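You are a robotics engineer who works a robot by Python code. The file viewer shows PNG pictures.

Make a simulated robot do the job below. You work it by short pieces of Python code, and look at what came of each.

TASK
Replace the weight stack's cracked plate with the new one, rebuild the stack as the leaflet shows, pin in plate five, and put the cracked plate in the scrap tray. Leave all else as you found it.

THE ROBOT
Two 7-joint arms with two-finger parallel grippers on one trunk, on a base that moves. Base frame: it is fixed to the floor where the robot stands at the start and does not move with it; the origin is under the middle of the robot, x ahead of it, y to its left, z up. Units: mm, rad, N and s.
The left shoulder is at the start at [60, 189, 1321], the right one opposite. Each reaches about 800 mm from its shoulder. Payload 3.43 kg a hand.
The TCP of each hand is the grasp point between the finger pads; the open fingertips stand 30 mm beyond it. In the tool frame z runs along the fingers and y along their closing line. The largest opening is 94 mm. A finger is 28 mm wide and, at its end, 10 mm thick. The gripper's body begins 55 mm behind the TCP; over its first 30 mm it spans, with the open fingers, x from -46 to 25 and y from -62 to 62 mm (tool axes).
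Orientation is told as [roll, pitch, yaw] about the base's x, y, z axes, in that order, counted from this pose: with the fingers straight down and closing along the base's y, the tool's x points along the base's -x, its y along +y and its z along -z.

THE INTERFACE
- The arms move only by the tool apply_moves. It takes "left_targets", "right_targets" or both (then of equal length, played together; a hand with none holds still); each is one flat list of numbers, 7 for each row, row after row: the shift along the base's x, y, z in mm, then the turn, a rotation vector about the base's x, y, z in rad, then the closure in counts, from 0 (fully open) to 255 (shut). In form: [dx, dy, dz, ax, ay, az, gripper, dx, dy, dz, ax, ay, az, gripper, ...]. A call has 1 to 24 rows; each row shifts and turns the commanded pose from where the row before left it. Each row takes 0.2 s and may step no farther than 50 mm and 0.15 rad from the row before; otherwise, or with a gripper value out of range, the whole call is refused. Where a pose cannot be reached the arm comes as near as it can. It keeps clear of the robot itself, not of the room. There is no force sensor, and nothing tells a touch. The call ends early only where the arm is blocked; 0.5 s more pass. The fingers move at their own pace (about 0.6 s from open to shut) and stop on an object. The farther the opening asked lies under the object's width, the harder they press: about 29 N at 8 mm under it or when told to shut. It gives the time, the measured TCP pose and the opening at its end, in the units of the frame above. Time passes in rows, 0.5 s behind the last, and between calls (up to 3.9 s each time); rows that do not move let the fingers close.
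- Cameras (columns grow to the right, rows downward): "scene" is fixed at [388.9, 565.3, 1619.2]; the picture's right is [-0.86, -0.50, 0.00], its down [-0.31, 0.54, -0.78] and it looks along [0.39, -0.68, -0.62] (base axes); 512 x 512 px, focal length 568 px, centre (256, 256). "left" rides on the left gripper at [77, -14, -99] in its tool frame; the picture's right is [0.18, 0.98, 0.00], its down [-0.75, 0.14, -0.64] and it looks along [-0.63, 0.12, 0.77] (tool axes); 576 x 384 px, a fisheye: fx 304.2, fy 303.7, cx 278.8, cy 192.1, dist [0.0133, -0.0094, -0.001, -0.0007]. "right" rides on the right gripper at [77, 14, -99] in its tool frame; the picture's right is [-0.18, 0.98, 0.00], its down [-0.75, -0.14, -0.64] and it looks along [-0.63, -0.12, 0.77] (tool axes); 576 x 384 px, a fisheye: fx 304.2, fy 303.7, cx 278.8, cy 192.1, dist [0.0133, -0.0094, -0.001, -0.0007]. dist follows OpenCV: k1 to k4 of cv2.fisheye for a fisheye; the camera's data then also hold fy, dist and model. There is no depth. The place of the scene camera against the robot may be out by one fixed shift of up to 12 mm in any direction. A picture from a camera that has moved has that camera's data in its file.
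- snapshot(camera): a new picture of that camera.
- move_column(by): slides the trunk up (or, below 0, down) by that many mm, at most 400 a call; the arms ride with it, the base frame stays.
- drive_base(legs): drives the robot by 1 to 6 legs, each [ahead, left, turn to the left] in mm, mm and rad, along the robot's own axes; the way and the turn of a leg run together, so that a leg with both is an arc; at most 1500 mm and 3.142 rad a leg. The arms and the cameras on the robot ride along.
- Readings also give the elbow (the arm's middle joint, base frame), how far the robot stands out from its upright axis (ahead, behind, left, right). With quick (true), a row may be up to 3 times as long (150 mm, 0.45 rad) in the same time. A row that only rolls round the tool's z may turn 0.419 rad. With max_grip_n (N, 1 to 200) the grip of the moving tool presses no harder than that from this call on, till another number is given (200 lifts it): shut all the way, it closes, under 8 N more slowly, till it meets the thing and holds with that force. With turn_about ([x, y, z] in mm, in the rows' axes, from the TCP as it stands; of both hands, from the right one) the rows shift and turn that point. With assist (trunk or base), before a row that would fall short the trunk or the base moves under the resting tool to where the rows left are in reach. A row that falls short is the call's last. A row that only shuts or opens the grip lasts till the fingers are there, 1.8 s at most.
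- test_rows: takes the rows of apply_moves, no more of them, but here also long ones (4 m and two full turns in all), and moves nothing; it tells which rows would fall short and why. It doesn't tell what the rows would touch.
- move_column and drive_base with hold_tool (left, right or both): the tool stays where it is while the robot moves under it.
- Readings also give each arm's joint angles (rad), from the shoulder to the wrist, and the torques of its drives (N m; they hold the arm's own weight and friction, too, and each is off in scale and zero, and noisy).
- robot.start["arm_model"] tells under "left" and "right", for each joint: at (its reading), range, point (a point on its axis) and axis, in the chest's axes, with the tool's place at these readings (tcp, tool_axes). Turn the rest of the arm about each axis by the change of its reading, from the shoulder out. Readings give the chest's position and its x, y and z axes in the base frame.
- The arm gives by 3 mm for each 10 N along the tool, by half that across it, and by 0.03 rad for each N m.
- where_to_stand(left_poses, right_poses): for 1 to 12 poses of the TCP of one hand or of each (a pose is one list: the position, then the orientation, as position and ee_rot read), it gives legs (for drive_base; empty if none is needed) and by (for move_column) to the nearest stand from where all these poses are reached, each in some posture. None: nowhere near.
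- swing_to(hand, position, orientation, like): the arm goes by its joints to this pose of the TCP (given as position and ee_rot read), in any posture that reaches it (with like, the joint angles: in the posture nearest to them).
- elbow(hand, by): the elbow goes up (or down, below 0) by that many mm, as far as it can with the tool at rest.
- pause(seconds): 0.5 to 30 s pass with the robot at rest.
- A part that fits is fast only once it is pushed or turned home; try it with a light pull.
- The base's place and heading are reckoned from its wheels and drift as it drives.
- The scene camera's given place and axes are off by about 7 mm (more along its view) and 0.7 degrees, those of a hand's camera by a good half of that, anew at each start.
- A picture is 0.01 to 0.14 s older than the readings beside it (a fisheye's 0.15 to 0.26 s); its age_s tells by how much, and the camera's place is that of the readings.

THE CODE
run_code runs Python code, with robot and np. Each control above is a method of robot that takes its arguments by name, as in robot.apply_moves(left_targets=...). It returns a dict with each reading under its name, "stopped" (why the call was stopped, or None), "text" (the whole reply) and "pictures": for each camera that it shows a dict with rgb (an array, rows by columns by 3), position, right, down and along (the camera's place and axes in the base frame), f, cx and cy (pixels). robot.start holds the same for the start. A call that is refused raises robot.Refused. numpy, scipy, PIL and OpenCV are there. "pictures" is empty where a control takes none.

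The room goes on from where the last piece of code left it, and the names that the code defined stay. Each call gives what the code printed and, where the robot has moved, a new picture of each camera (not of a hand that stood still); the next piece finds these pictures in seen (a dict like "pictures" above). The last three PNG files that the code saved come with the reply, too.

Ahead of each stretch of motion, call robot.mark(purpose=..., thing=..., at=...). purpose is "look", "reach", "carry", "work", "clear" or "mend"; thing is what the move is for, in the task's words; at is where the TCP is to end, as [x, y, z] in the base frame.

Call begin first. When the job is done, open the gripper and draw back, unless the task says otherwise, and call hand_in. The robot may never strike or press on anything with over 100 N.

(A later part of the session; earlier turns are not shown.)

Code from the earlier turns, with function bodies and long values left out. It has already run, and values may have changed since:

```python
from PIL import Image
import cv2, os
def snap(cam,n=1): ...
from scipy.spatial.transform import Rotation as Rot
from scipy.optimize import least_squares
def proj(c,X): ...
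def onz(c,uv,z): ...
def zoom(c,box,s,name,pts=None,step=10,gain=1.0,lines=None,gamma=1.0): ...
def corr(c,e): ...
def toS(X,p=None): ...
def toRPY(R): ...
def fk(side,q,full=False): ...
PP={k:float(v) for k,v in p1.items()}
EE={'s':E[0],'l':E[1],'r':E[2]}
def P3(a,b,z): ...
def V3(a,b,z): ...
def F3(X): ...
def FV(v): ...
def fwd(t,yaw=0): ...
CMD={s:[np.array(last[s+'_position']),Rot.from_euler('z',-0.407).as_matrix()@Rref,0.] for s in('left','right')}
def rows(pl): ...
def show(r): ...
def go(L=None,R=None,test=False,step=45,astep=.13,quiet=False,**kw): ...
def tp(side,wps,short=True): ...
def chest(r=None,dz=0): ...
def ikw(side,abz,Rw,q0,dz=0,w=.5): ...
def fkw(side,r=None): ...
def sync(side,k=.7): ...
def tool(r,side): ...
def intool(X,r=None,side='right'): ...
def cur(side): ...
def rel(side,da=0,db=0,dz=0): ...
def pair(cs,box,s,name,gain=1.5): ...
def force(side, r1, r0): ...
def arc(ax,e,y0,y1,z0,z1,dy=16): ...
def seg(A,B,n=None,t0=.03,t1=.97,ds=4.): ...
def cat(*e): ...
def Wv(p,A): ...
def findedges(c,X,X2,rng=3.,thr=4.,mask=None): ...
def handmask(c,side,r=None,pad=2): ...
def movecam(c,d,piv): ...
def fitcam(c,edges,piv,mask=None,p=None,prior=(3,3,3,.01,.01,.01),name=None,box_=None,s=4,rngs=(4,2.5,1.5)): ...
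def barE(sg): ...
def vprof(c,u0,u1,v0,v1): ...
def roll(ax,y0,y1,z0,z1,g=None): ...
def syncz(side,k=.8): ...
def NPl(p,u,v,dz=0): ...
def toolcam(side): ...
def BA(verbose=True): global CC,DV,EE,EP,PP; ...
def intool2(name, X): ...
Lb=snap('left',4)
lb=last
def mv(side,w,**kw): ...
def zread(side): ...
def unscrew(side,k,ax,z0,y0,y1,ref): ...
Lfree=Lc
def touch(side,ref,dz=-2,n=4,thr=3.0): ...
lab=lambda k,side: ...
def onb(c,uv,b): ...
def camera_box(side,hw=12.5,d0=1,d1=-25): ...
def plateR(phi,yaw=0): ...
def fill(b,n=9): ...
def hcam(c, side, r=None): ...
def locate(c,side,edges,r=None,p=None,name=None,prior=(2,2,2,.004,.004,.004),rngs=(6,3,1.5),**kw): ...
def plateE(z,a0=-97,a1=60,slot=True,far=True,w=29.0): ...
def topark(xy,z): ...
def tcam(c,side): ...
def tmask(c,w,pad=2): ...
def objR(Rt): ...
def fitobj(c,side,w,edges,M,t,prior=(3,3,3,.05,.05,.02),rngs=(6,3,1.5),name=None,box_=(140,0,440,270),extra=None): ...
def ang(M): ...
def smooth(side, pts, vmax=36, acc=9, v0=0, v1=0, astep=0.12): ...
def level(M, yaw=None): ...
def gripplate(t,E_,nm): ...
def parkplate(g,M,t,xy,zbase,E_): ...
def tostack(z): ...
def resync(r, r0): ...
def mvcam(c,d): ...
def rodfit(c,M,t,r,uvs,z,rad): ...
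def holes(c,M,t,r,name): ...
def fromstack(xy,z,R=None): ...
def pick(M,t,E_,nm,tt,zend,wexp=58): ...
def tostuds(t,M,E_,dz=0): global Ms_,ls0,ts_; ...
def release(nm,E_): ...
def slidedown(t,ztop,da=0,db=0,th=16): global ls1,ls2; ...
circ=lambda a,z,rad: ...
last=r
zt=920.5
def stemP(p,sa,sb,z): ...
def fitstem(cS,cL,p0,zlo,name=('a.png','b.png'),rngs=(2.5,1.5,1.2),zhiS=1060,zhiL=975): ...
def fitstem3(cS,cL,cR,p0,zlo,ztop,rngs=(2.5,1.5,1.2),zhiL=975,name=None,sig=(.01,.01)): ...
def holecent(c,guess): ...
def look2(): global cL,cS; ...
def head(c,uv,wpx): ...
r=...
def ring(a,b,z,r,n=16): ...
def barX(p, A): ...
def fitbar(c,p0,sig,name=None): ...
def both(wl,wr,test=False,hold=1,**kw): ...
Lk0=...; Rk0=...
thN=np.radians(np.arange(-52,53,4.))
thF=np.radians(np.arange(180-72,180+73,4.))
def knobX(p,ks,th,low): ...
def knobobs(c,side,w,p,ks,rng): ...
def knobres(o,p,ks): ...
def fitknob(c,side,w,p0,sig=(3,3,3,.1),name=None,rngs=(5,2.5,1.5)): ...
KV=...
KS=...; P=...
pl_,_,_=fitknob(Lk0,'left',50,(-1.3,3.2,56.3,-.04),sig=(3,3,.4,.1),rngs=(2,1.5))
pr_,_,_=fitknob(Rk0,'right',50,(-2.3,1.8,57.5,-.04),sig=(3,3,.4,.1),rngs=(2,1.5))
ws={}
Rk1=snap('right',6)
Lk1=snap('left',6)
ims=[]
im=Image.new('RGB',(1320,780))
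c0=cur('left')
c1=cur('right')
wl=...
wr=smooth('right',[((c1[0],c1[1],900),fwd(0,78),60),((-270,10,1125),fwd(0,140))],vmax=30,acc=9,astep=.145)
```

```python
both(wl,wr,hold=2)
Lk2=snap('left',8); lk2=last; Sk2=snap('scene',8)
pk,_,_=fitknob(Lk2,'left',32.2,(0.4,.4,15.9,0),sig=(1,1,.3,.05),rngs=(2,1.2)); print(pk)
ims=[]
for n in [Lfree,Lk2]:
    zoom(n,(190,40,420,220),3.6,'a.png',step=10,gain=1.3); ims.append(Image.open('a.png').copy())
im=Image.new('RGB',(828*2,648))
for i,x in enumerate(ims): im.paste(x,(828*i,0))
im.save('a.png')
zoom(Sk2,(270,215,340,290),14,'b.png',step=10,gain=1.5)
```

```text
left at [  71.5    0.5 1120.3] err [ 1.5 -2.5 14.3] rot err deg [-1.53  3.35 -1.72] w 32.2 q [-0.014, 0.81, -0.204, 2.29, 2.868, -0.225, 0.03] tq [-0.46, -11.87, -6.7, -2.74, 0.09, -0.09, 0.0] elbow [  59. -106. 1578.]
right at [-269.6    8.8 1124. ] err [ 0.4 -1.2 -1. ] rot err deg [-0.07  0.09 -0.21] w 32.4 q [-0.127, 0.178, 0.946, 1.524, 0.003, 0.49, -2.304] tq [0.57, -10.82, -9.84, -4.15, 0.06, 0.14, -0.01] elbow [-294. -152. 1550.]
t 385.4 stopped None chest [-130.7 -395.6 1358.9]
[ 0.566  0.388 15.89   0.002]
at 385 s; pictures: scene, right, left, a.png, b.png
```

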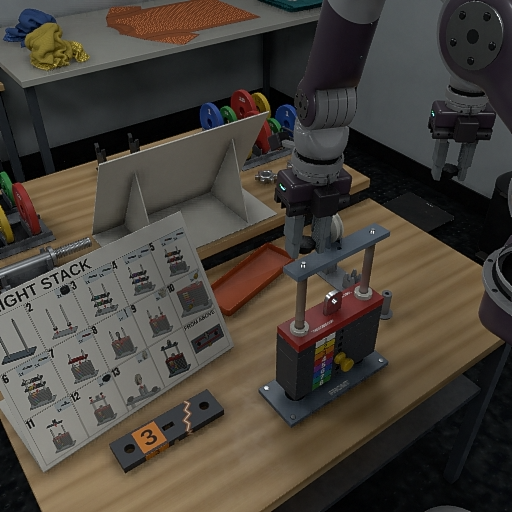

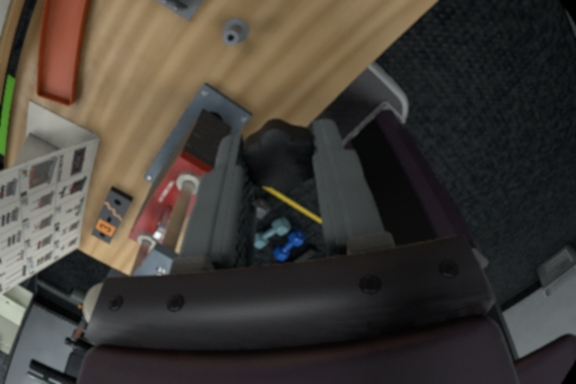

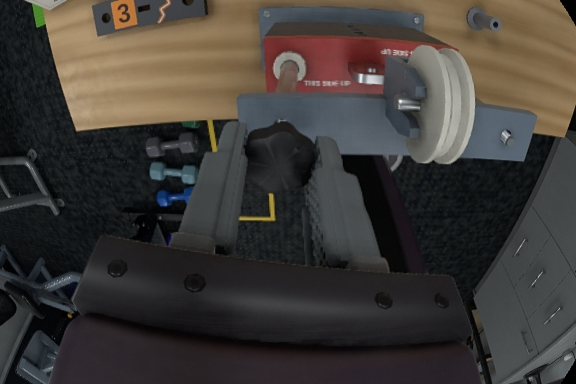

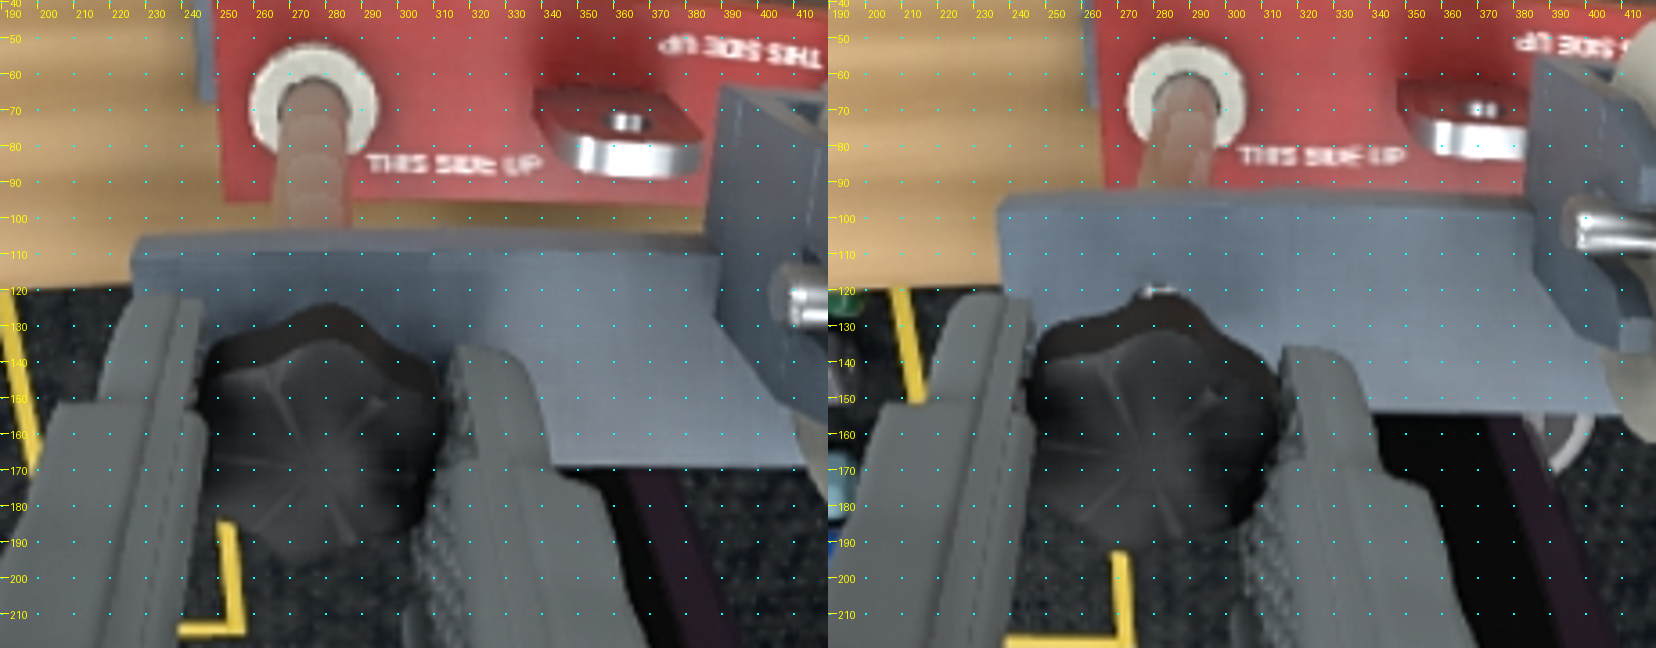

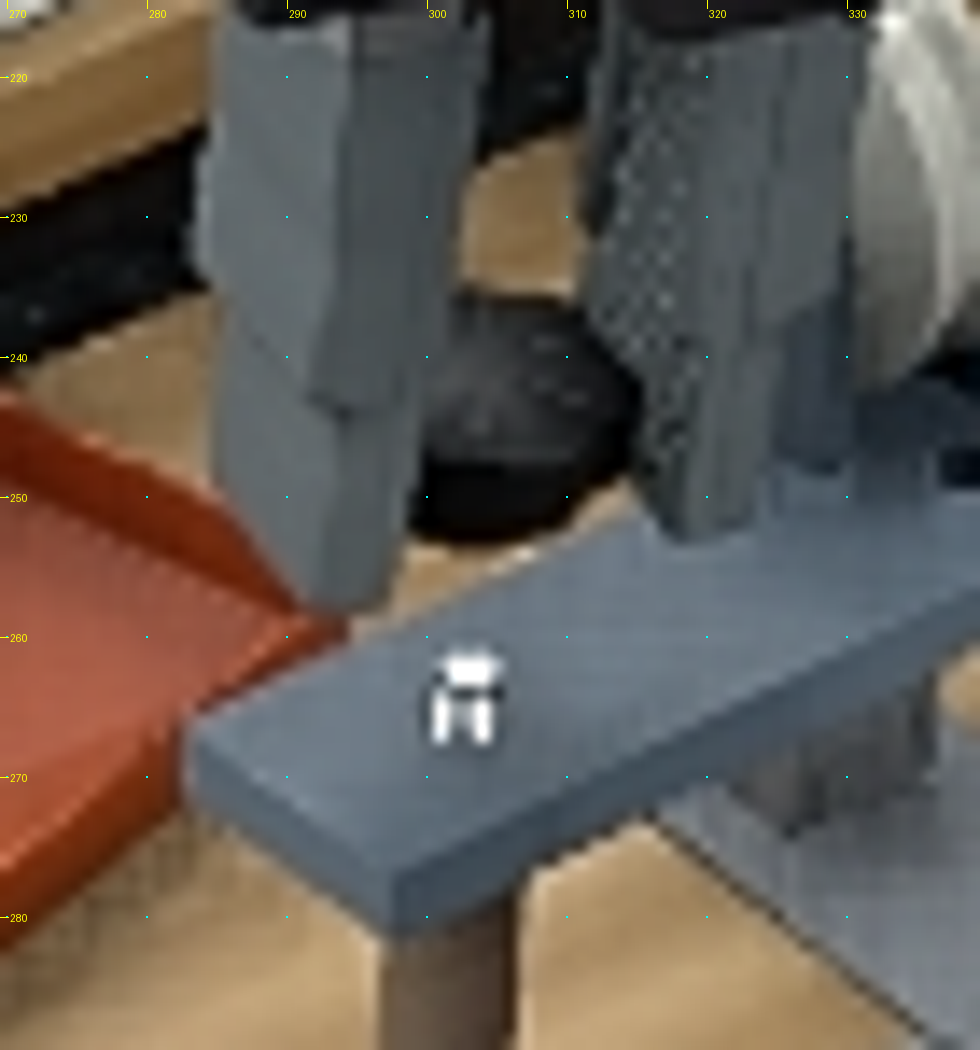

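```python
print([j['range'] for j in robot.start['arm_model']['left']['joints']] if 'joints' in robot.start['arm_model']['left'] else robot.start['arm_model']['left'])
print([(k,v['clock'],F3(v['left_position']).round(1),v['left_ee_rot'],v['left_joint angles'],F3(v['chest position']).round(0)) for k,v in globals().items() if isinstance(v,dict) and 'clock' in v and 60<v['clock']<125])
print(tp('left',[((70,3,1106),fwd(0,168))],short=False))
```

```text
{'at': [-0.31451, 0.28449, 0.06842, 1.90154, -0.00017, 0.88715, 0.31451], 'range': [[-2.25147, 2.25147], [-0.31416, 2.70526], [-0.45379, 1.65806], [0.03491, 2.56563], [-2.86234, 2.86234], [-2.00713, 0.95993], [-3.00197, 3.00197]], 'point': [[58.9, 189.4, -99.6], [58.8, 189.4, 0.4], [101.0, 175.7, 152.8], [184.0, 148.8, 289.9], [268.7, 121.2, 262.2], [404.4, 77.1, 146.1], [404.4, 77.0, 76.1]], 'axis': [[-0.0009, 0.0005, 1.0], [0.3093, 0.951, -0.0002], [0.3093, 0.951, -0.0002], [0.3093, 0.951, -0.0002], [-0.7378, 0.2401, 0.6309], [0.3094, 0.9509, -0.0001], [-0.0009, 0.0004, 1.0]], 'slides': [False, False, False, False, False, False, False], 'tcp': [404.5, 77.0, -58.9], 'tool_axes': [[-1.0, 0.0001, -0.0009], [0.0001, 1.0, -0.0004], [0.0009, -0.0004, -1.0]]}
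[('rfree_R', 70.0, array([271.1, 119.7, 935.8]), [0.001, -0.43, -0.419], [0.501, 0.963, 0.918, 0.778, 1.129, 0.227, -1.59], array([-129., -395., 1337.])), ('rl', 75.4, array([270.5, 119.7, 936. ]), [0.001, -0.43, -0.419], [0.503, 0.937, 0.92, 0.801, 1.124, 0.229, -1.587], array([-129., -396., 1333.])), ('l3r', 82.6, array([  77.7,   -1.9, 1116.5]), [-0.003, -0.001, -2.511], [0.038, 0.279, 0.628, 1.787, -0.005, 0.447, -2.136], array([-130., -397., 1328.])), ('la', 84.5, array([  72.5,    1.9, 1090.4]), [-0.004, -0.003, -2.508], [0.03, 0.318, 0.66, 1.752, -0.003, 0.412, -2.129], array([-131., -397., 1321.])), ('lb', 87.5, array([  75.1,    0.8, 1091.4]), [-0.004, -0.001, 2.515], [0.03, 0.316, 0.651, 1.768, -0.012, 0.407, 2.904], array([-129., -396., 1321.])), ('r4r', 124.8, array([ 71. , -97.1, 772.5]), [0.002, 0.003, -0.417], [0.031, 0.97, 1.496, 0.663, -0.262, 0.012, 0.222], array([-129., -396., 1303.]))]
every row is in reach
at 385 s; pictures: scene
```

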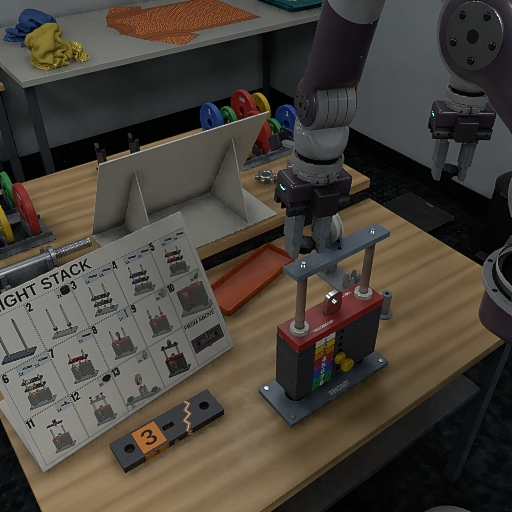

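```python
q0=np.array(last['left_joint angles'])
for seed in([0.03,0.32,0.66,1.75,0,0.41,2.9],[0.03,0.6,0.3,2.0,0,0.2,2.9]):
    o=ikw('left',(70,3,1116),fwd(0,168),seed); print(o)
    q1=o[0] if isinstance(o,tuple) else o
    c,Rc=chest(last)
    for u in np.linspace(0,1,7):
        p,R=fk('left',q0+(q1-q0)*u); print(F3(Rc@p+c).round(0),FV(Rc@R[:,2]).round(2),FV(Rc@R[:,0]).round(2))
```

```text
(array([ 0.02 ,  0.358,  0.675,  1.729, -0.001,  0.38 ,  2.902]), np.float64(6.239421381631887e-05))
[  71.    0. 1121.] [ 0.06  0.03 -1.  ] [-0.24  0.97  0.01]
[  78.   35. 1126.] [ 0.08  0.17 -0.98] [-0.23  0.96  0.15]
[  67.   59. 1131.] [ 0.02  0.28 -0.96] [-0.23  0.94  0.27]
[  49.   65. 1133.] [-0.07  0.3  -0.95] [-0.23  0.92  0.31]
[  37.   52. 1129.] [-0.14  0.23 -0.96] [-0.23  0.94  0.26]
[  43.   27. 1122.] [-0.12  0.11 -0.99] [-0.23  0.96  0.14]
[  70.    3. 1116.] [-0.  0. -1.] [-0.21  0.98 -0.  ]
(array([ 0.02 ,  0.584,  0.271,  1.99 , -0.002,  0.296,  2.902]), np.float64(0.0002228663818942007))
[  71.    0. 1121.] [ 0.06  0.03 -1.  ] [-0.24  0.97  0.01]
[  80.   28. 1124.] [ 0.09  0.15 -0.98] [-0.23  0.96  0.13]
[  72.   48. 1126.] [ 0.05  0.24 -0.97] [-0.23  0.95  0.22]
[  58.   54. 1127.] [-0.03  0.26 -0.96] [-0.23  0.94  0.26]
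[  46.   44. 1124.] [-0.1   0.21 -0.97] [-0.22  0.95  0.22]
[  49.   24. 1119.] [-0.09  0.1  -0.99] [-0.22  0.97  0.12]
[  70.    3. 1116.] [-0.  0. -1.] [-0.21  0.98 -0.  ]
at 385 s; pictures: none, as the robot has not moved
```

```python
robot.mark(purpose="mend",thing="left knob (wrist flipped to its limit)",at=list(P3(125,0,1145)))
go(L=smooth('left',[((125,0,1140),None)],vmax=30,acc=14))
q0=np.array(last['left_joint angles']); c,Rc=chest(last)
q1,e=ikw('left',(110,3,1140),fwd(0,166),[0.1,0.4,0.55,1.8,0,0.4,2.8]); print(q1,e)
for u in np.linspace(0,1,7):
    p,R=fk('left',q0+(q1-q0)*u); print(F3(Rc@p+c).round(0),FV(Rc@R[:,2]).round(2),FV(Rc@R[:,0]).round(2))
```

```text
left at [  83.4    1.4 1126.2] err [-41.6   1.4 -13.8] rot err deg [-1.72  3.9  -1.77] w 32.2 q [0.023, 0.789, -0.206, 2.299, 2.854, -0.234, 0.007] tq [-0.41, -12.51, -6.47, -2.2, -0.04, 0.0, 0.05] elbow [  67. -112. 1584.]
right at [-269.9    8.5 1125. ] err [ 0.1 -1.5  0. ] rot err deg [ 0.    0.   -0.21] w 32.4 q [-0.127, 0.18, 0.946, 1.522, 0.003, 0.49, -2.304] tq [0.35, -11.79, -9.35, -3.52, 0.1, 0.03, -0.01] elbow [-293. -148. 1554.]
t 386.4 stopped None chest [-130.3 -395.8 1357.7]
[ 0.135  0.366  0.536  1.815 -0.001  0.424  2.752] 0.00021427435823793625
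[  85.   -1. 1126.] [ 0.07  0.03 -1.  ] [-0.24  0.97  0.01]
[  97.   36. 1134.] [ 0.1   0.19 -0.98] [-0.24  0.96  0.16]
[  91.   62. 1143.] [ 0.04  0.3  -0.95] [-0.25  0.93  0.28]
[  77.   70. 1148.] [-0.06  0.33 -0.94] [-0.25  0.91  0.33]
[  69.   57. 1147.] [-0.14  0.26 -0.96] [-0.25  0.92  0.29]
[  78.   31. 1143.] [-0.13  0.13 -0.98] [-0.26  0.95  0.16]
[ 110.    3. 1140.] [ 0. -0. -1.] [-0.24  0.97  0.  ]
at 386 s; pictures: scene, left
```

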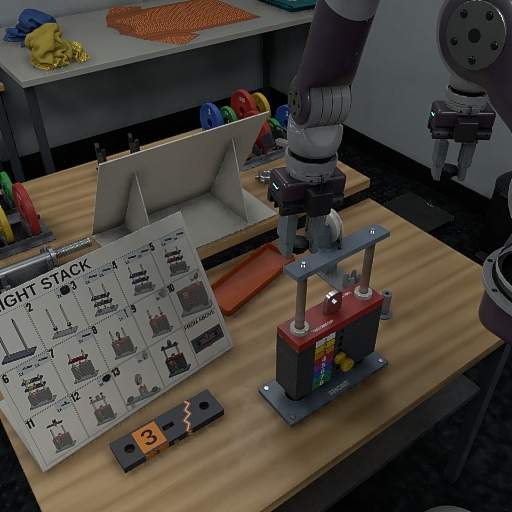

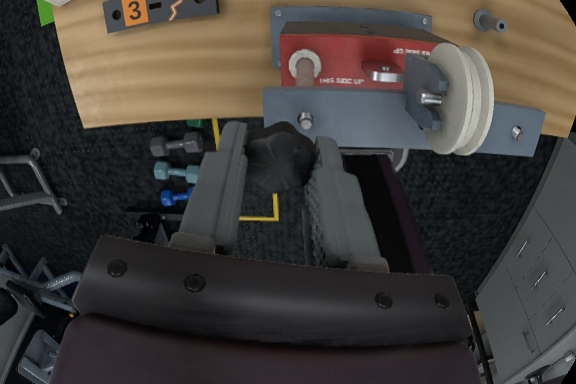

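```python
print(last['text'][-700:])
tg=(118,3,1150); Rt=fwd(0,166)
q1,e=ikw('left',tg,Rt,[0.1,0.45,0.45,1.88,0,0.38,2.8]); print(q1,e)
for u in np.linspace(0,1,7):
    p,R=fk('left',q0+(q1-q0)*u); print(F3(Rc@p+c).round(0),FV(Rc@R[:,2]).round(2))
r=robot.swing_to(hand='left',position=[float(x) for x in P3(*tg)],orientation=[float(x) for x in toRPY(Rt)],like=[float(x) for x in q1]); last=r
CMD['left']=[P3(*tg),Rt,255]; show(r); print(r['text'][-400:])
```

```text
as far as the arm can: row 2 (row 2: joint 5 at its end (1 is at the shoulder); short by 10.0 mm and 0.0 rad)
right_position: [551.0, -384.9, 1125.0]
right_ee_rot: [0.0, 0.0, 2.022]
right_grip_width: 32.4
right_joint angles: [-0.127, 0.18, 0.946, 1.522, 0.003, 0.49, -2.304]
right_joint torques: [0.35, -11.79, -9.35, -3.52, 0.1, 0.03, -0.01]
right_elbow: [398.1, -342.7, 1553.7]
left joints allow a turn about the tool's z of: [2.967, -2.967]
trunk travel left (down, up): [-931.0, 59.0]
robot x, y, heading: [233.8, -94.5, -0.408]
stands out: [501.0, 239.0, 259.0, 262.0]
chest position: [238.1, -93.2, 1357.7]
chest axes: [[0.9186, -0.3953, -0.0019], [0.3953, 0.9186, 0.0], [0.0018, -0.0008, 1.0]]
[ 0.157  0.404  0.419  1.887 -0.001  0.431  2.729] 0.0003270050429322417
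[  85.   -1. 1126.] [ 0.07  0.03 -1.  ]
[  98.   36. 1135.] [ 0.1   0.19 -0.98]
[  94.   62. 1146.] [ 0.04  0.31 -0.95]
[  81.   70. 1152.] [-0.06  0.33 -0.94]
[  74.   57. 1153.] [-0.14  0.26 -0.95]
[  84.   31. 1151.] [-0.13  0.13 -0.98]
[ 118.    3. 1150.] [ 0. -0. -1.]
Traceback (most recent call last):
  File "code150", line 6, in <module>
    r=robot.swing_to(hand='left',position=[float(x) for x in P3(*tg)],orientation=[float(x) for x in toRPY(Rt)],like=[float(x) for x in q1]); last=r
Refused: it found no way there; nothing moved
at 386 s; pictures: scene
```

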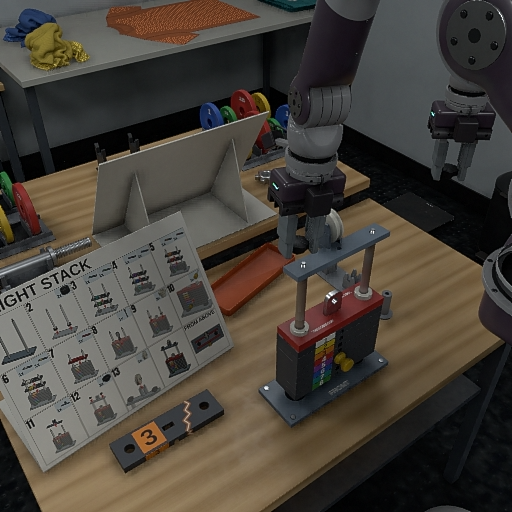

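```python
print(last['text'][:900])
def tp2(side,wps):
    T,R=tool(last,side); pl=[(T,R,255)]+[(P3(*w[0]),w[1],255) for w in wps]
    return robot.test_rows(**{side+'_targets':[float(x) for r in rows(pl) for x in r]})['text']
print(tp2('left',[((118,3,1150),fwd(0,166))]))
print(tp2('left',[((100,0,1130),fwd(8,0)@fwd(0,0).T@fwd(0,166))]))
print(robot.test_rows(left_targets=[0,0,0,0,0,0,255])['text'])
print(robot.test_rows(left_targets=[0,0,30,0,0,0,255])['text'])
```

```text
clock: 386.4
left_position: [687.8, -59.0, 1126.2]
left_ee_rot: [-0.073, 0.014, 2.483]
left_grip_width: 32.2
left_joint angles: [0.023, 0.789, -0.206, 2.299, 2.854, -0.234, 0.007]
left_joint torques: [-0.41, -12.51, -6.47, -2.2, -0.04, 0.0, 0.05]
left_elbow: [577.6, -28.5, 1584.3]
left hand out of reach, approached as far as the arm can: row 2 (row 2: joint 5 at its end (1 is at the shoulder); short by 10.0 mm and 0.0 rad)
right_position: [551.0, -384.9, 1125.0]
right_ee_rot: [0.0, 0.0, 2.022]
right_grip_width: 32.4
right_joint angles: [-0.127, 0.18, 0.946, 1.522, 0.003, 0.49, -2.304]
right_joint torques: [0.35, -11.79, -9.35, -3.52, 0.1, 0.03, -0.01]
right_elbow: [398.1, -342.7, 1553.7]
left joints allow a turn about the tool's z of: [2.967, -2.967]
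trunk travel left (down, up): [-931.0, 59.0]
robot x, y, heading: [233.8, -94.5, -0.408]
stands out: [501.0, 239.0, 259.0, 262.0]
chest pos
left hand would fall short: row 1 (row 1: joint 5 at its end (1 is at the shoulder); short by 41.0 mm and 0.07 rad; another posture of the arm reaches the last pose; with assist the robot looks for a place from which the rows are in reach)
left hand would fall short: row 1 (row 1: joint 5 at its end (1 is at the shoulder); short by 14.0 mm and 0.105 rad; another posture of the arm reaches the last pose; with assist the robot looks for a place from which the rows are in reach)
every row is in reach
left hand would fall short: row 1 (row 1: joint 5 at its end (1 is at the shoulder); short by 24.0 mm and 0.0 rad; another posture of the arm reaches the last pose; with assist the robot looks for a place from which the rows are in reach)
at 386 s; pictures: scene
```

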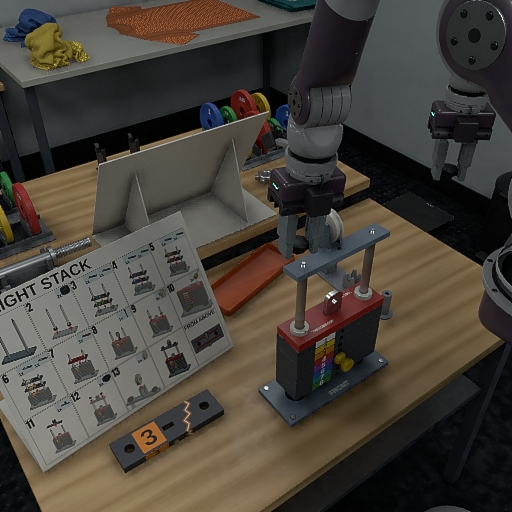

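```python
done=False
for yaw,like in((150,True),(150,False)):
    Rt=fwd(0,yaw); q1,e=ikw('left',tg,Rt,[0.1,0.45,0.45,1.88,0,0.38,2.5])
    try:
        kw=dict(like=[float(x) for x in q1]) if like else {}
        r=robot.swing_to(hand='left',position=[float(x) for x in P3(*tg)],orientation=[float(x) for x in toRPY(Rt)],**kw); last=r
        CMD['left']=[P3(*tg),Rt,255]; show(r); done=True; break
    except robot.Refused as ex: print(yaw,like,ex,toRPY(Rt))
```

```text
150 True it found no way there; nothing moved [0.  0.  2.2]
150 False it found no way there; nothing moved [0.  0.  2.2]
at 386 s; pictures: scene
```

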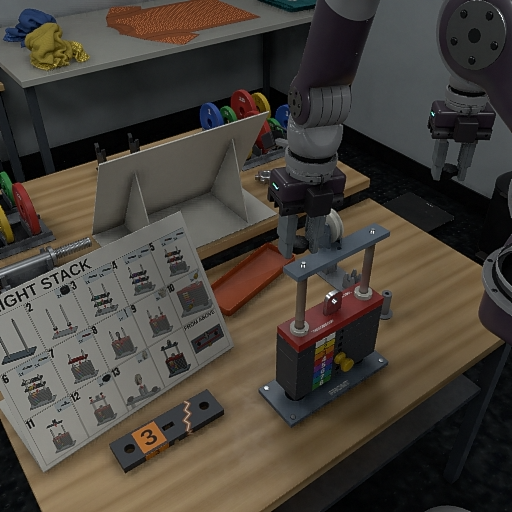

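```python
T,R=tool(last,'left'); CMD['left']=[T.copy(),R.copy(),255]
ax=np.cross(R[:,2],V3(1,0,0)); ax/=np.linalg.norm(ax); Rn=Rot.from_rotvec(ax*.11).as_matrix()@R
p=cur('left')+[26,0,10]
w=[(tuple(p),Rn,None,16)]
go(L=w,test=True)
print(ikw('left',p,Rn,last['left_joint angles']))
```

```text
left 2 every row is in reach
(array([ 0.029,  0.774, -0.215,  2.296,  2.513, -0.304,  0.324]), np.float64(0.0036079944482899245))
at 386 s; pictures: scene
```

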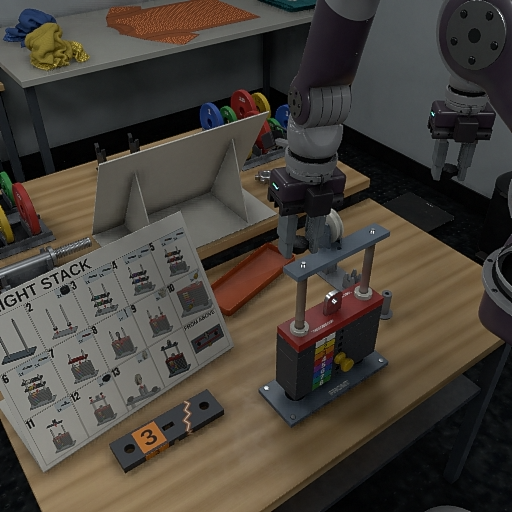

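```python
go(L=w); print('as far as' in last['text'])
q0=np.array(last['left_joint angles']); c,Rc=chest(last)
tg=(112,3,1140); Rt=fwd(0,164)
q1,e=ikw('left',tg,Rt,[0.1,0.55,0.25,1.98,0,0.33,2.7]); print(q1,e)
pts=[]
for u in np.linspace(0,1,9):
    p,R=fk('left',q0+(q1-q0)*u); pts.append(F3(Rc@p+c))
pts=np.array(pts); print(pts.round(0))
if pts[:,0].min()>70 and pts[:,2].min()>1120:
    try:
        r=robot.swing_to(hand='left',position=[float(x) for x in P3(*tg)],orientation=[float(x) for x in toRPY(Rt)],like=[float(x) for x in q1]); last=r
        CMD['left']=[P3(*tg),Rt,255]; show(r)
    except robot.Refused as ex: print(ex)
```

```text
left at [ 111.1    1.5 1136.6] err [1.7 0.2 0.4] rot err deg [-0.09 -0.13 -0.19] w 32.2 q [0.033, 0.764, -0.204, 2.295, 2.51, -0.297, 0.319] tq [-0.38, -11.83, -6.45, -2.38, 0.05, -0.08, 0.0] elbow [  71. -115. 1589.]
right at [-269.7    8.1 1125.2] err [ 0.3 -1.9  0.2] rot err deg [ 0.    0.   -0.21] w 32.4 q [-0.127, 0.18, 0.946, 1.524, 0.003, 0.49, -2.304] tq [0.33, -11.18, -9.64, -3.79, 0.05, 0.09, 0.02] elbow [-293. -148. 1554.]
t 387.8 stopped None chest [-130.  -396.1 1357.7]
False
[ 0.139  0.529  0.243  1.997 -0.002  0.372  2.713] 8.007688793264134e-05
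[[ 110.    1. 1137.]
 [ 116.   28. 1141.]
 [ 113.   49. 1145.]
 [ 103.   62. 1148.]
 [  92.   65. 1148.]
 [  84.   57. 1147.]
 [  83.   42. 1144.]
 [  92.   23. 1141.]
 [ 112.    3. 1140.]]
it found no way there; nothing moved
at 388 s; pictures: scene, left
```

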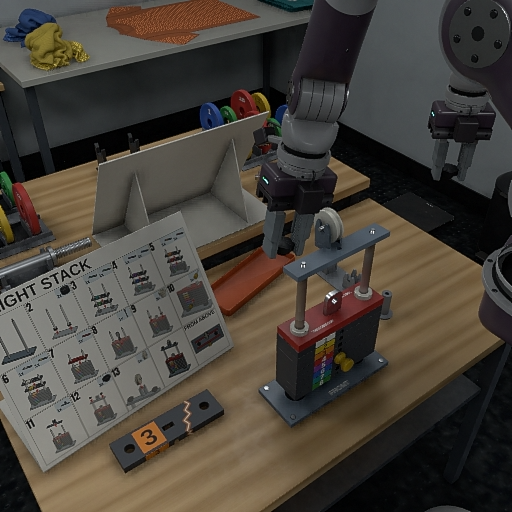

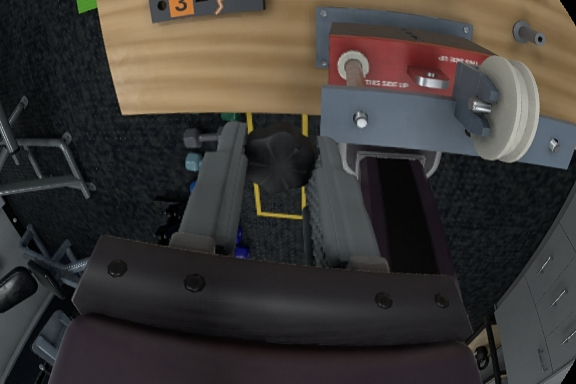

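```python
done=False
for tg in((140,0,1160),(175,-10,1180),(200,-30,1200)):
    for yaw in(164,):
        Rt=fwd(0,yaw); q1,e=ikw('left',tg,Rt,[0.1,0.55,0.25,1.98,0,0.33,2.7])
        try:
            r=robot.swing_to(hand='left',position=[float(x) for x in P3(*tg)],orientation=[float(x) for x in toRPY(Rt)],like=[float(x) for x in q1]); last=r
            CMD['left']=[P3(*tg),Rt,255]; show(r); done=True; break
        except robot.Refused as ex: print(tg,ex,q1.round(2))
    if done: break
```

```text
(140, 0, 1160) it found no way there; nothing moved [ 0.22  0.49  0.22  2.   -0.    0.43  2.63]
(175, -10, 1180) it found no way there; nothing moved [ 0.32  0.45  0.19  2.01 -0.    0.49  2.53]
(200, -30, 1200) it found no way there; nothing moved [ 0.41  0.38  0.18  2.05 -0.    0.53  2.44]
at 388 s; pictures: scene
```

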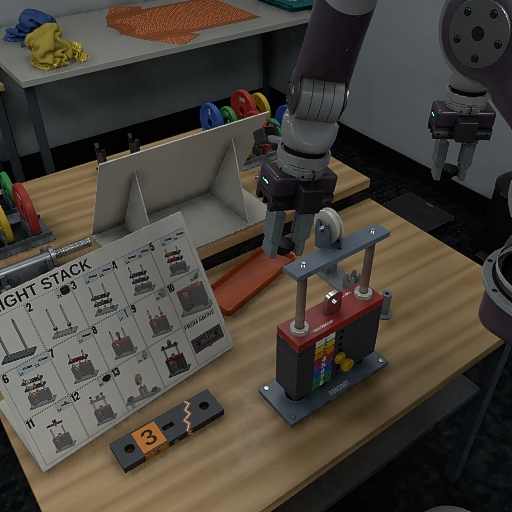

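```python
def lean(la,lb,yaw):
    z=V3(la,lb,-np.sqrt(1-la*la-lb*lb)); ax=np.cross([0,0,-1.],z); s=np.linalg.norm(ax)
    return Rot.from_rotvec(ax/s*np.arcsin(s)).as_matrix()@fwd(0,yaw) if s>1e-9 else fwd(0,yaw)
print(FV(CMD['left'][1][:,2]))
w=[((112,0,1136),lean(.16,.15,160),None),((112,0,1136),lean(.14,.27,155),None),((112,0,1136),lean(.11,.36,150),None)]
go(L=w,test=True,astep=.16)
q=np.array(last['left_joint angles'])
for x in w: q,e=ikw('left',x[0],x[1],q,w=.5); print(q.round(2),e)
```

```text
[ 0.177  0.031 -0.984]
left 3 every row is in reach
[ 0.05  0.53  0.19  2.18  2.03 -0.17  0.68] 0.010610832320769634
[ 0.07  0.12  0.84  1.87  1.77 -0.12  0.83] 0.007586730049708739
[ 0.1  -0.14  1.19  1.7   1.66 -0.07  0.83] 0.003444160743510199
at 388 s; pictures: scene
```

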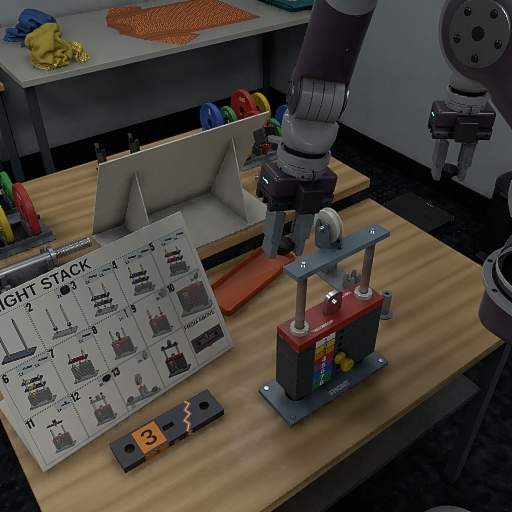

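```python
w=[((113,0,1136),lean(.19,.16,161),None),((114,0,1136),lean(.20,.29,158),None),((115,0,1136),lean(.20,.41,155),None)]
go(L=w,astep=.15); print('as far as' in last['text'])
```

```text
left at [ 115.5   -0.1 1136.6] err [ 0.5 -0.1  0.6] rot err deg [ 0.17 -0.17  0.15] w 32.2 q [0.047, 0.229, 0.379, 2.286, 0.745, -0.26, 1.883] tq [0.16, -9.05, -6.91, -2.59, 0.01, -0.53, 0.03] elbow [  69. -186. 1571.]
right at [-269.7    8.8 1124.9] err [ 0.3 -1.2 -0.1] rot err deg [ 0.09  0.07 -0.21] w 32.4 q [-0.127, 0.309, 0.466, 1.859, 0.003, 0.506, -2.304] tq [0.21, -11.57, -8.64, -3.76, 0.06, 0.16, 0.03] elbow [-294. -154. 1549.]
t 389.2 stopped None chest [-129.4 -396.4 1309. ]
False
at 389 s; pictures: scene, left
```

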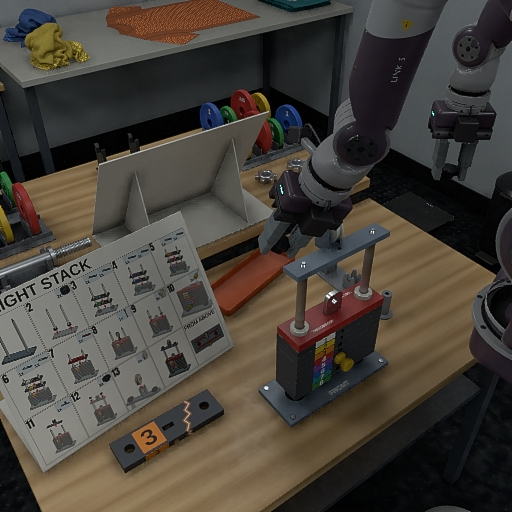

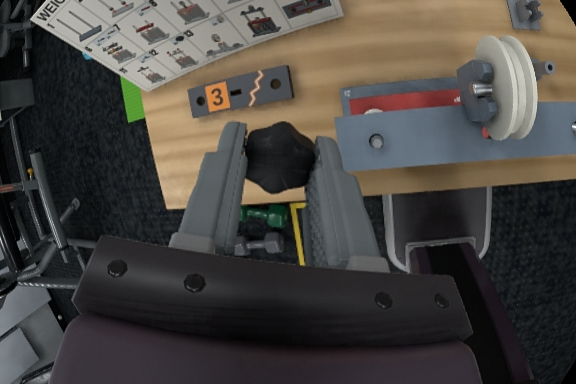

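```python
w=[((94,1,1136),lean(.11,.42,156),None),((73,2,1136),lean(.015,.41,157),None)]
go(L=w,astep=.15,quiet=True); print(last['left_joint angles'],'as far as' in last['text'])
if abs(last['left_joint angles'][4])<.4:
    robot.mark(purpose="carry",thing="left knob",at=list(P3(70,3,1098)))
    w=[((72,2,1133),lean(.01,.28,159),None),((71,2.5,1128),lean(.005,.15,161),None),((70,3,1120),lean(0,.03,164),None),((70,3,1110),fwd(0,166),None),((70,3,1106),fwd(0,166),None),(None,None,None),(None,None,None)]
    go(L=w,astep=.15); print('as far as' in last['text'])
```

```text
[0.033, -0.12, 0.845, 1.99, 0.222, 0.003, 2.473] False
left at [  70.7    3.  1106.6] err [ 0.7 -0.   0.6] rot err deg [-0.32  0.33  0.03] w 32.2 q [0.021, 0.344, 0.464, 1.887, -0.009, 0.442, 2.876] tq [-0.2, -10.73, -8.11, -3.24, 0.03, -0.08, 0.01] elbow [  63. -148. 1541.]
right at [-269.8    8.4 1125.2] err [ 0.2 -1.6  0.2] rot err deg [ 0.    0.   -0.21] w 32.4 q [-0.127, 0.33, 0.419, 1.892, 0.003, 0.499, -2.304] tq [0.16, -11.53, -8.59, -3.8, 0.05, 0.06, 0.0] elbow [-292. -155. 1552.]
t 391.9 stopped None chest [-129.8 -395.8 1308. ]
False
at 392 s; pictures: scene, left
```

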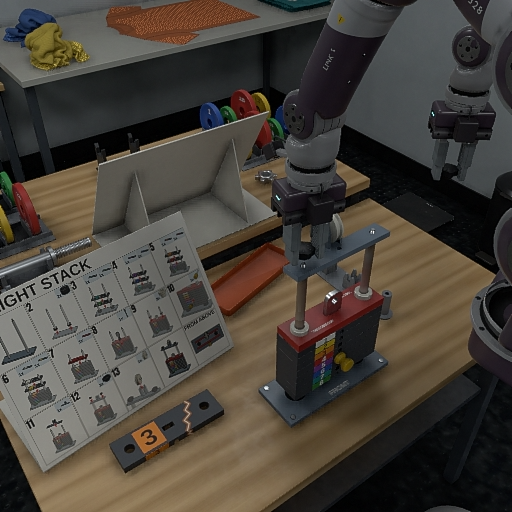

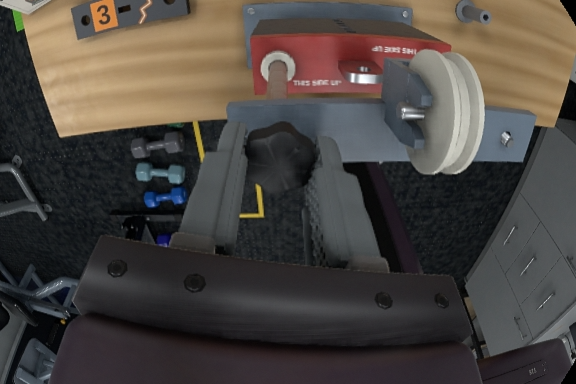

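```python
T,R=tool(last,'left'); CMD['left'][1]=Rot.from_rotvec(.8*Rot.from_matrix(R@CMD['left'][1].T).as_rotvec()).as_matrix()@CMD['left'][1]
Lk3=snap('left',8); lk3=last; Sk3=snap('scene',10)
zc=1060.1
def xE(sg): # edges of crossbar and top plate seen from behind the stack, near the stud at a=75*sg
    m=lambda a,b,z:(a*sg,b,z)
    return cat(seg(m(98,17.9,zc-10),m(28,17.9,zc-10),ds=3),seg(m(98,17.9,zc),m(28,17.9,zc),ds=3),seg(m(99.8,17,zc),m(99.8,-17,zc),ds=2),seg(m(98,-17.9,zc),m(20,-17.9,zc),ds=3),seg(m(-45,-17.9,zc),m(-98,-17.9,zc),ds=3),
               seg(m(-99.8,17,zc),m(-99.8,-17,zc),ds=3),seg(m(-60,17.9,zc-10),m(-98,17.9,zc-10),ds=3))
def studloc(c,side,r,sg,name=None,prior=(4,4,2,.003,.003,.004)):
    T_,R_,inf,c2=locate(c,side,xE(sg),r=r,prior=prior,rngs=(8,3,1.3))
    if name: zoom(c2,(190,70,560,200) if sg>0 else (0,70,370,200),4.4,name,pts=Wv(PP,xE(sg)[0]),step=0,gain=1.3)
    return T_,R_,inf,c2
T_,R_,inf,c2=studloc(Lk3,'left',lk3,1,'a.png'); pk=fitknob(Lk3,'left',32.2,(0.4,.4,15.9,0),sig=(1,1,.3,.05),rngs=(2,1.2))[0]
print('TCP',toS(T_,PP),inf,'knob',pk,toS(T_+R_@pk[:3],PP),FV(R_[:,2]))
T2,R2_,inf,c3=studloc(Lk2,'left',lk2,1); print('Lk2',toS(T2,PP),inf)
T2,R2_,inf,c3=studloc(Lb,'left',lb,1); print('Lb',toS(T2,PP),inf,toS(T2+R2_@np.array([-1.2,.37,15.7]),PP))
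cS0=corr(Sk3,EE['s'])
L=[(knobX(np.r_[pk[:3],pk[3]],KS,np.linspace(0,2*np.pi,60),low))@R_.T+T_ for low in(0,1)]
zoom(cS0,(280,230,330,285),18,'b.png',lines=L,step=0,gain=2)
```

```text
TCP [  72.79    -2.227 1106.875] (84, 0.16) knob [ 0.58   0.36  15.863 -0.005] [  72.449   -0.556 1091.089] [ 0.009  0.075 -0.997]
Lk2 [  73.832   -3.754 1117.848] (86, 0.13)
Lb [  78.905    0.025 1094.068] (33, 0.55) [  78.876   -1.226 1078.368]
at 392 s; pictures: a.png, b.png
```

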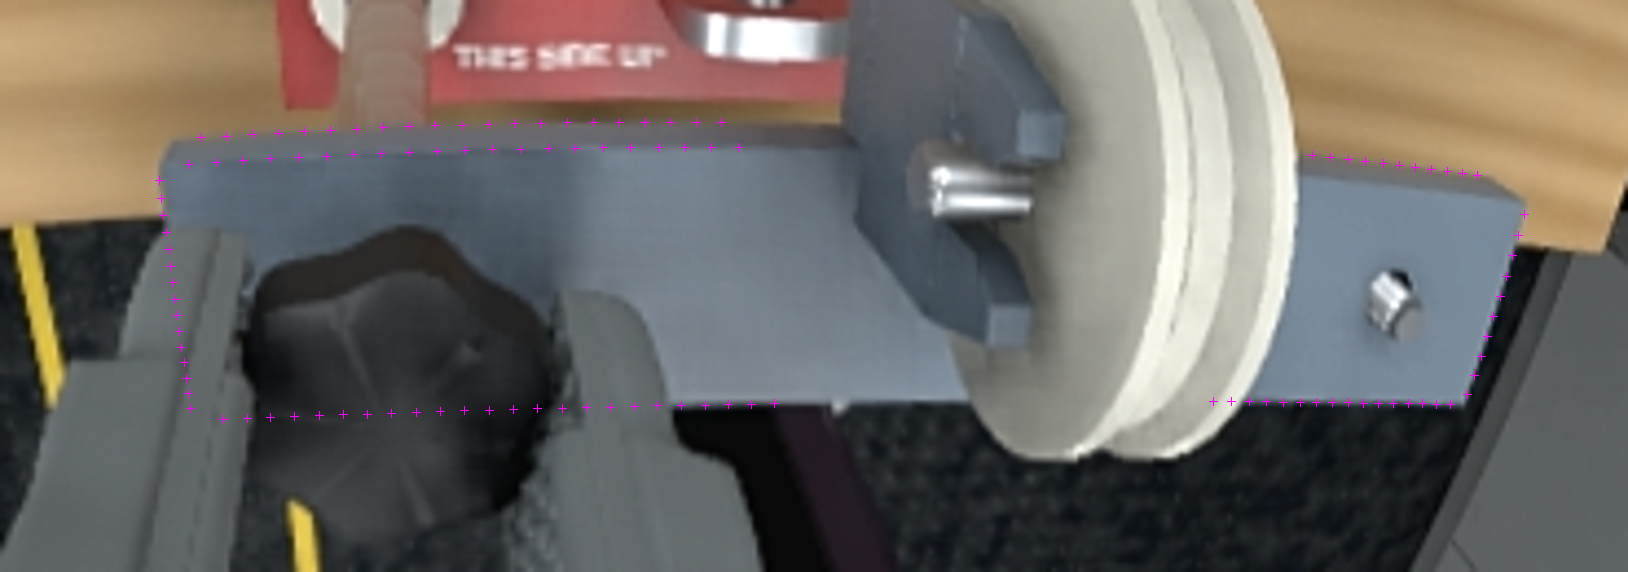

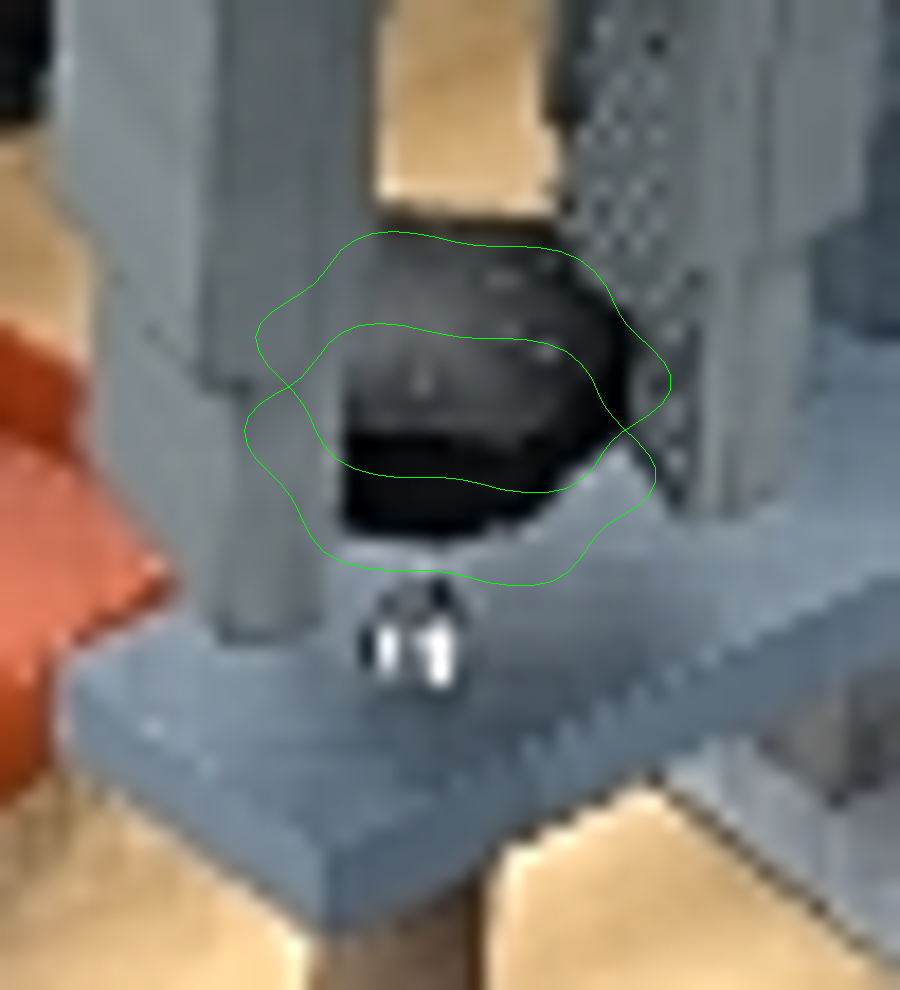

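```python
def xE2(sg):
    m=lambda a,b,z:(a*sg,b,z)
    bar=cat(seg(m(97,17.9,zc-10),m(28,17.9,zc-10),ds=3),seg(m(97,17.9,zc),m(28,17.9,zc),ds=3),seg(m(99.8,17,zc),m(99.8,5,zc),ds=2),seg(m(48,-17.9,zc),m(22,-17.9,zc),ds=2),seg(m(-60,-17.9,zc),m(-98,-17.9,zc),ds=3),
               seg(m(-99.8,17,zc),m(-99.8,-17,zc),ds=3),seg(m(-62,17.9,zc-10),m(-98,17.9,zc-10),ds=3))
    low=cat(seg(m(98,28.7,zt),m(-20,28.7,zt),ds=5),seg(m(99.6,27,zt),m(99.6,-27,zt)),seg(m(98,-28.7,zt),m(87,-28.7,zt),n=4),seg(m(60,-28.7,zt),m(0,-28.7,zt),ds=5),seg(m(120,49.5,749.9-10),m(-120,49.5,749.9-10),ds=12))
    rg=ring(75*sg,0,928.5,16,24); k=rg[0][:,1]>-6
    return bar,cat(low,(rg[0][k],rg[1][k]))
def studloc(c,side,r,sg,name=None,rot=.003,d0=(3,-1.5,0),rngs=(8,3,1.3)):
    T,R=tool(r,side); ch=hcam(c,side,r); mask=handmask(ch,side,r,2); bar,low=xE2(sg)
    mk=np.zeros(mask.shape,np.uint8); cv2.circle(mk,(279,157),41,1,-1); mask=mask|(mk>0)
    def XB(A,e): return Wv(PP,np.c_[A[:,0]+e[0]+e[2]*A[:,1],A[:,1]+e[1]-e[2]*A[:,0],A[:,2]])
    v=np.r_[V3(*d0),np.zeros(3),.2,.2,.003,0,0]; v0=v.copy(); sig=np.array([4,4,1.5,rot,rot,rot,.3,.3,.002,.7,.7])
    for rng in rngs:
        cc=movecam(ch,v[:6],T); o=[]
        for E_,ix in((bar,0),(low,1)):
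            ee=lambda v,ix=ix:(v[6:9] if ix==0 else (v[9],v[10],0))
            q,n,ok=findedges(cc,XB(E_[0],ee(v)),XB(E_[0]+E_[1],ee(v)),rng,mask=mask); o.append((E_[0][ok],ee,q[ok],n[ok]))
        f=lambda v:np.concatenate([((proj(movecam(ch,v[:6],T),XB(A,ee(v)))-q)*n).sum(1)/.5 for A,ee,q,n in o if len(A)])
        g=lambda v:np.r_[np.sign(f(v))*np.sqrt(np.log1p(f(v)**2))*.6,(v-v0)/sig]
        so=least_squares(g,v,x_scale=sig); v=so.x
    cc=movecam(ch,v[:6],T)
    if name: zoom(cc,(190,0,560,200) if sg>0 else (0,0,370,200),4.4,name,pts=np.vstack([XB(A,ee(v)) for A,ee,q,n in o]),step=0,gain=1.3)
    return T+v[:3],Rot.from_rotvec(v[3:6]).as_matrix()@R,([len(x[0]) for x in o],round(float(np.median(abs(f(v)))*.5),2),v[6:].round(3)),cc
T_,R_,inf,c2=studloc(Lk3,'left',lk3,1,'a.png')
print('TCP',toS(T_,PP),inf,'knob',toS(T_+R_@pk[:3],PP),FV(R_[:,2]))
T2,R2_,inf,c3=studloc(Lk2,'left',lk2,1); print('Lk2',toS(T2,PP),inf,'stud',toS(onz(c3,(281,119.2),zc),PP))
T2,R2_,inf,c3=studloc(Lb,'left',lb,1,d0=(0,0,0)); print('Lb',toS(T2,PP),inf,toS(T2+R2_@np.array([-1.2,.37,15.7]),PP))
L=[(knobX(np.r_[pk[:3],pk[3]],KS,np.linspace(0,2*np.pi,60),low))@R_.T+T_ for low in(0,1)]
zoom(cS0,(280,230,330,285),18,'b.png',lines=L,step=0,gain=2)
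```

```text
TCP [  73.046    1.025 1106.285] ([69, 66], 0.27, array([0.2  , 0.138, 0.001, 0.041, 0.293])) knob [  72.696    1.605 1090.422] [ 0.008  0.006 -1.   ]
Lk2 [  73.965   -2.839 1118.745] ([49, 63], 0.32, array([ 0.228,  0.415,  0.001, -0.117, -1.172])) stud [  75.263    1.626 1060.1  ]
Lb [  74.54    -0.895 1090.559] ([24, 29], 0.55, array([ 0.255,  0.089,  0.003, -0.263,  0.6  ])) [  74.503   -2.175 1074.861]
at 392 s; pictures: a.png, b.png
```

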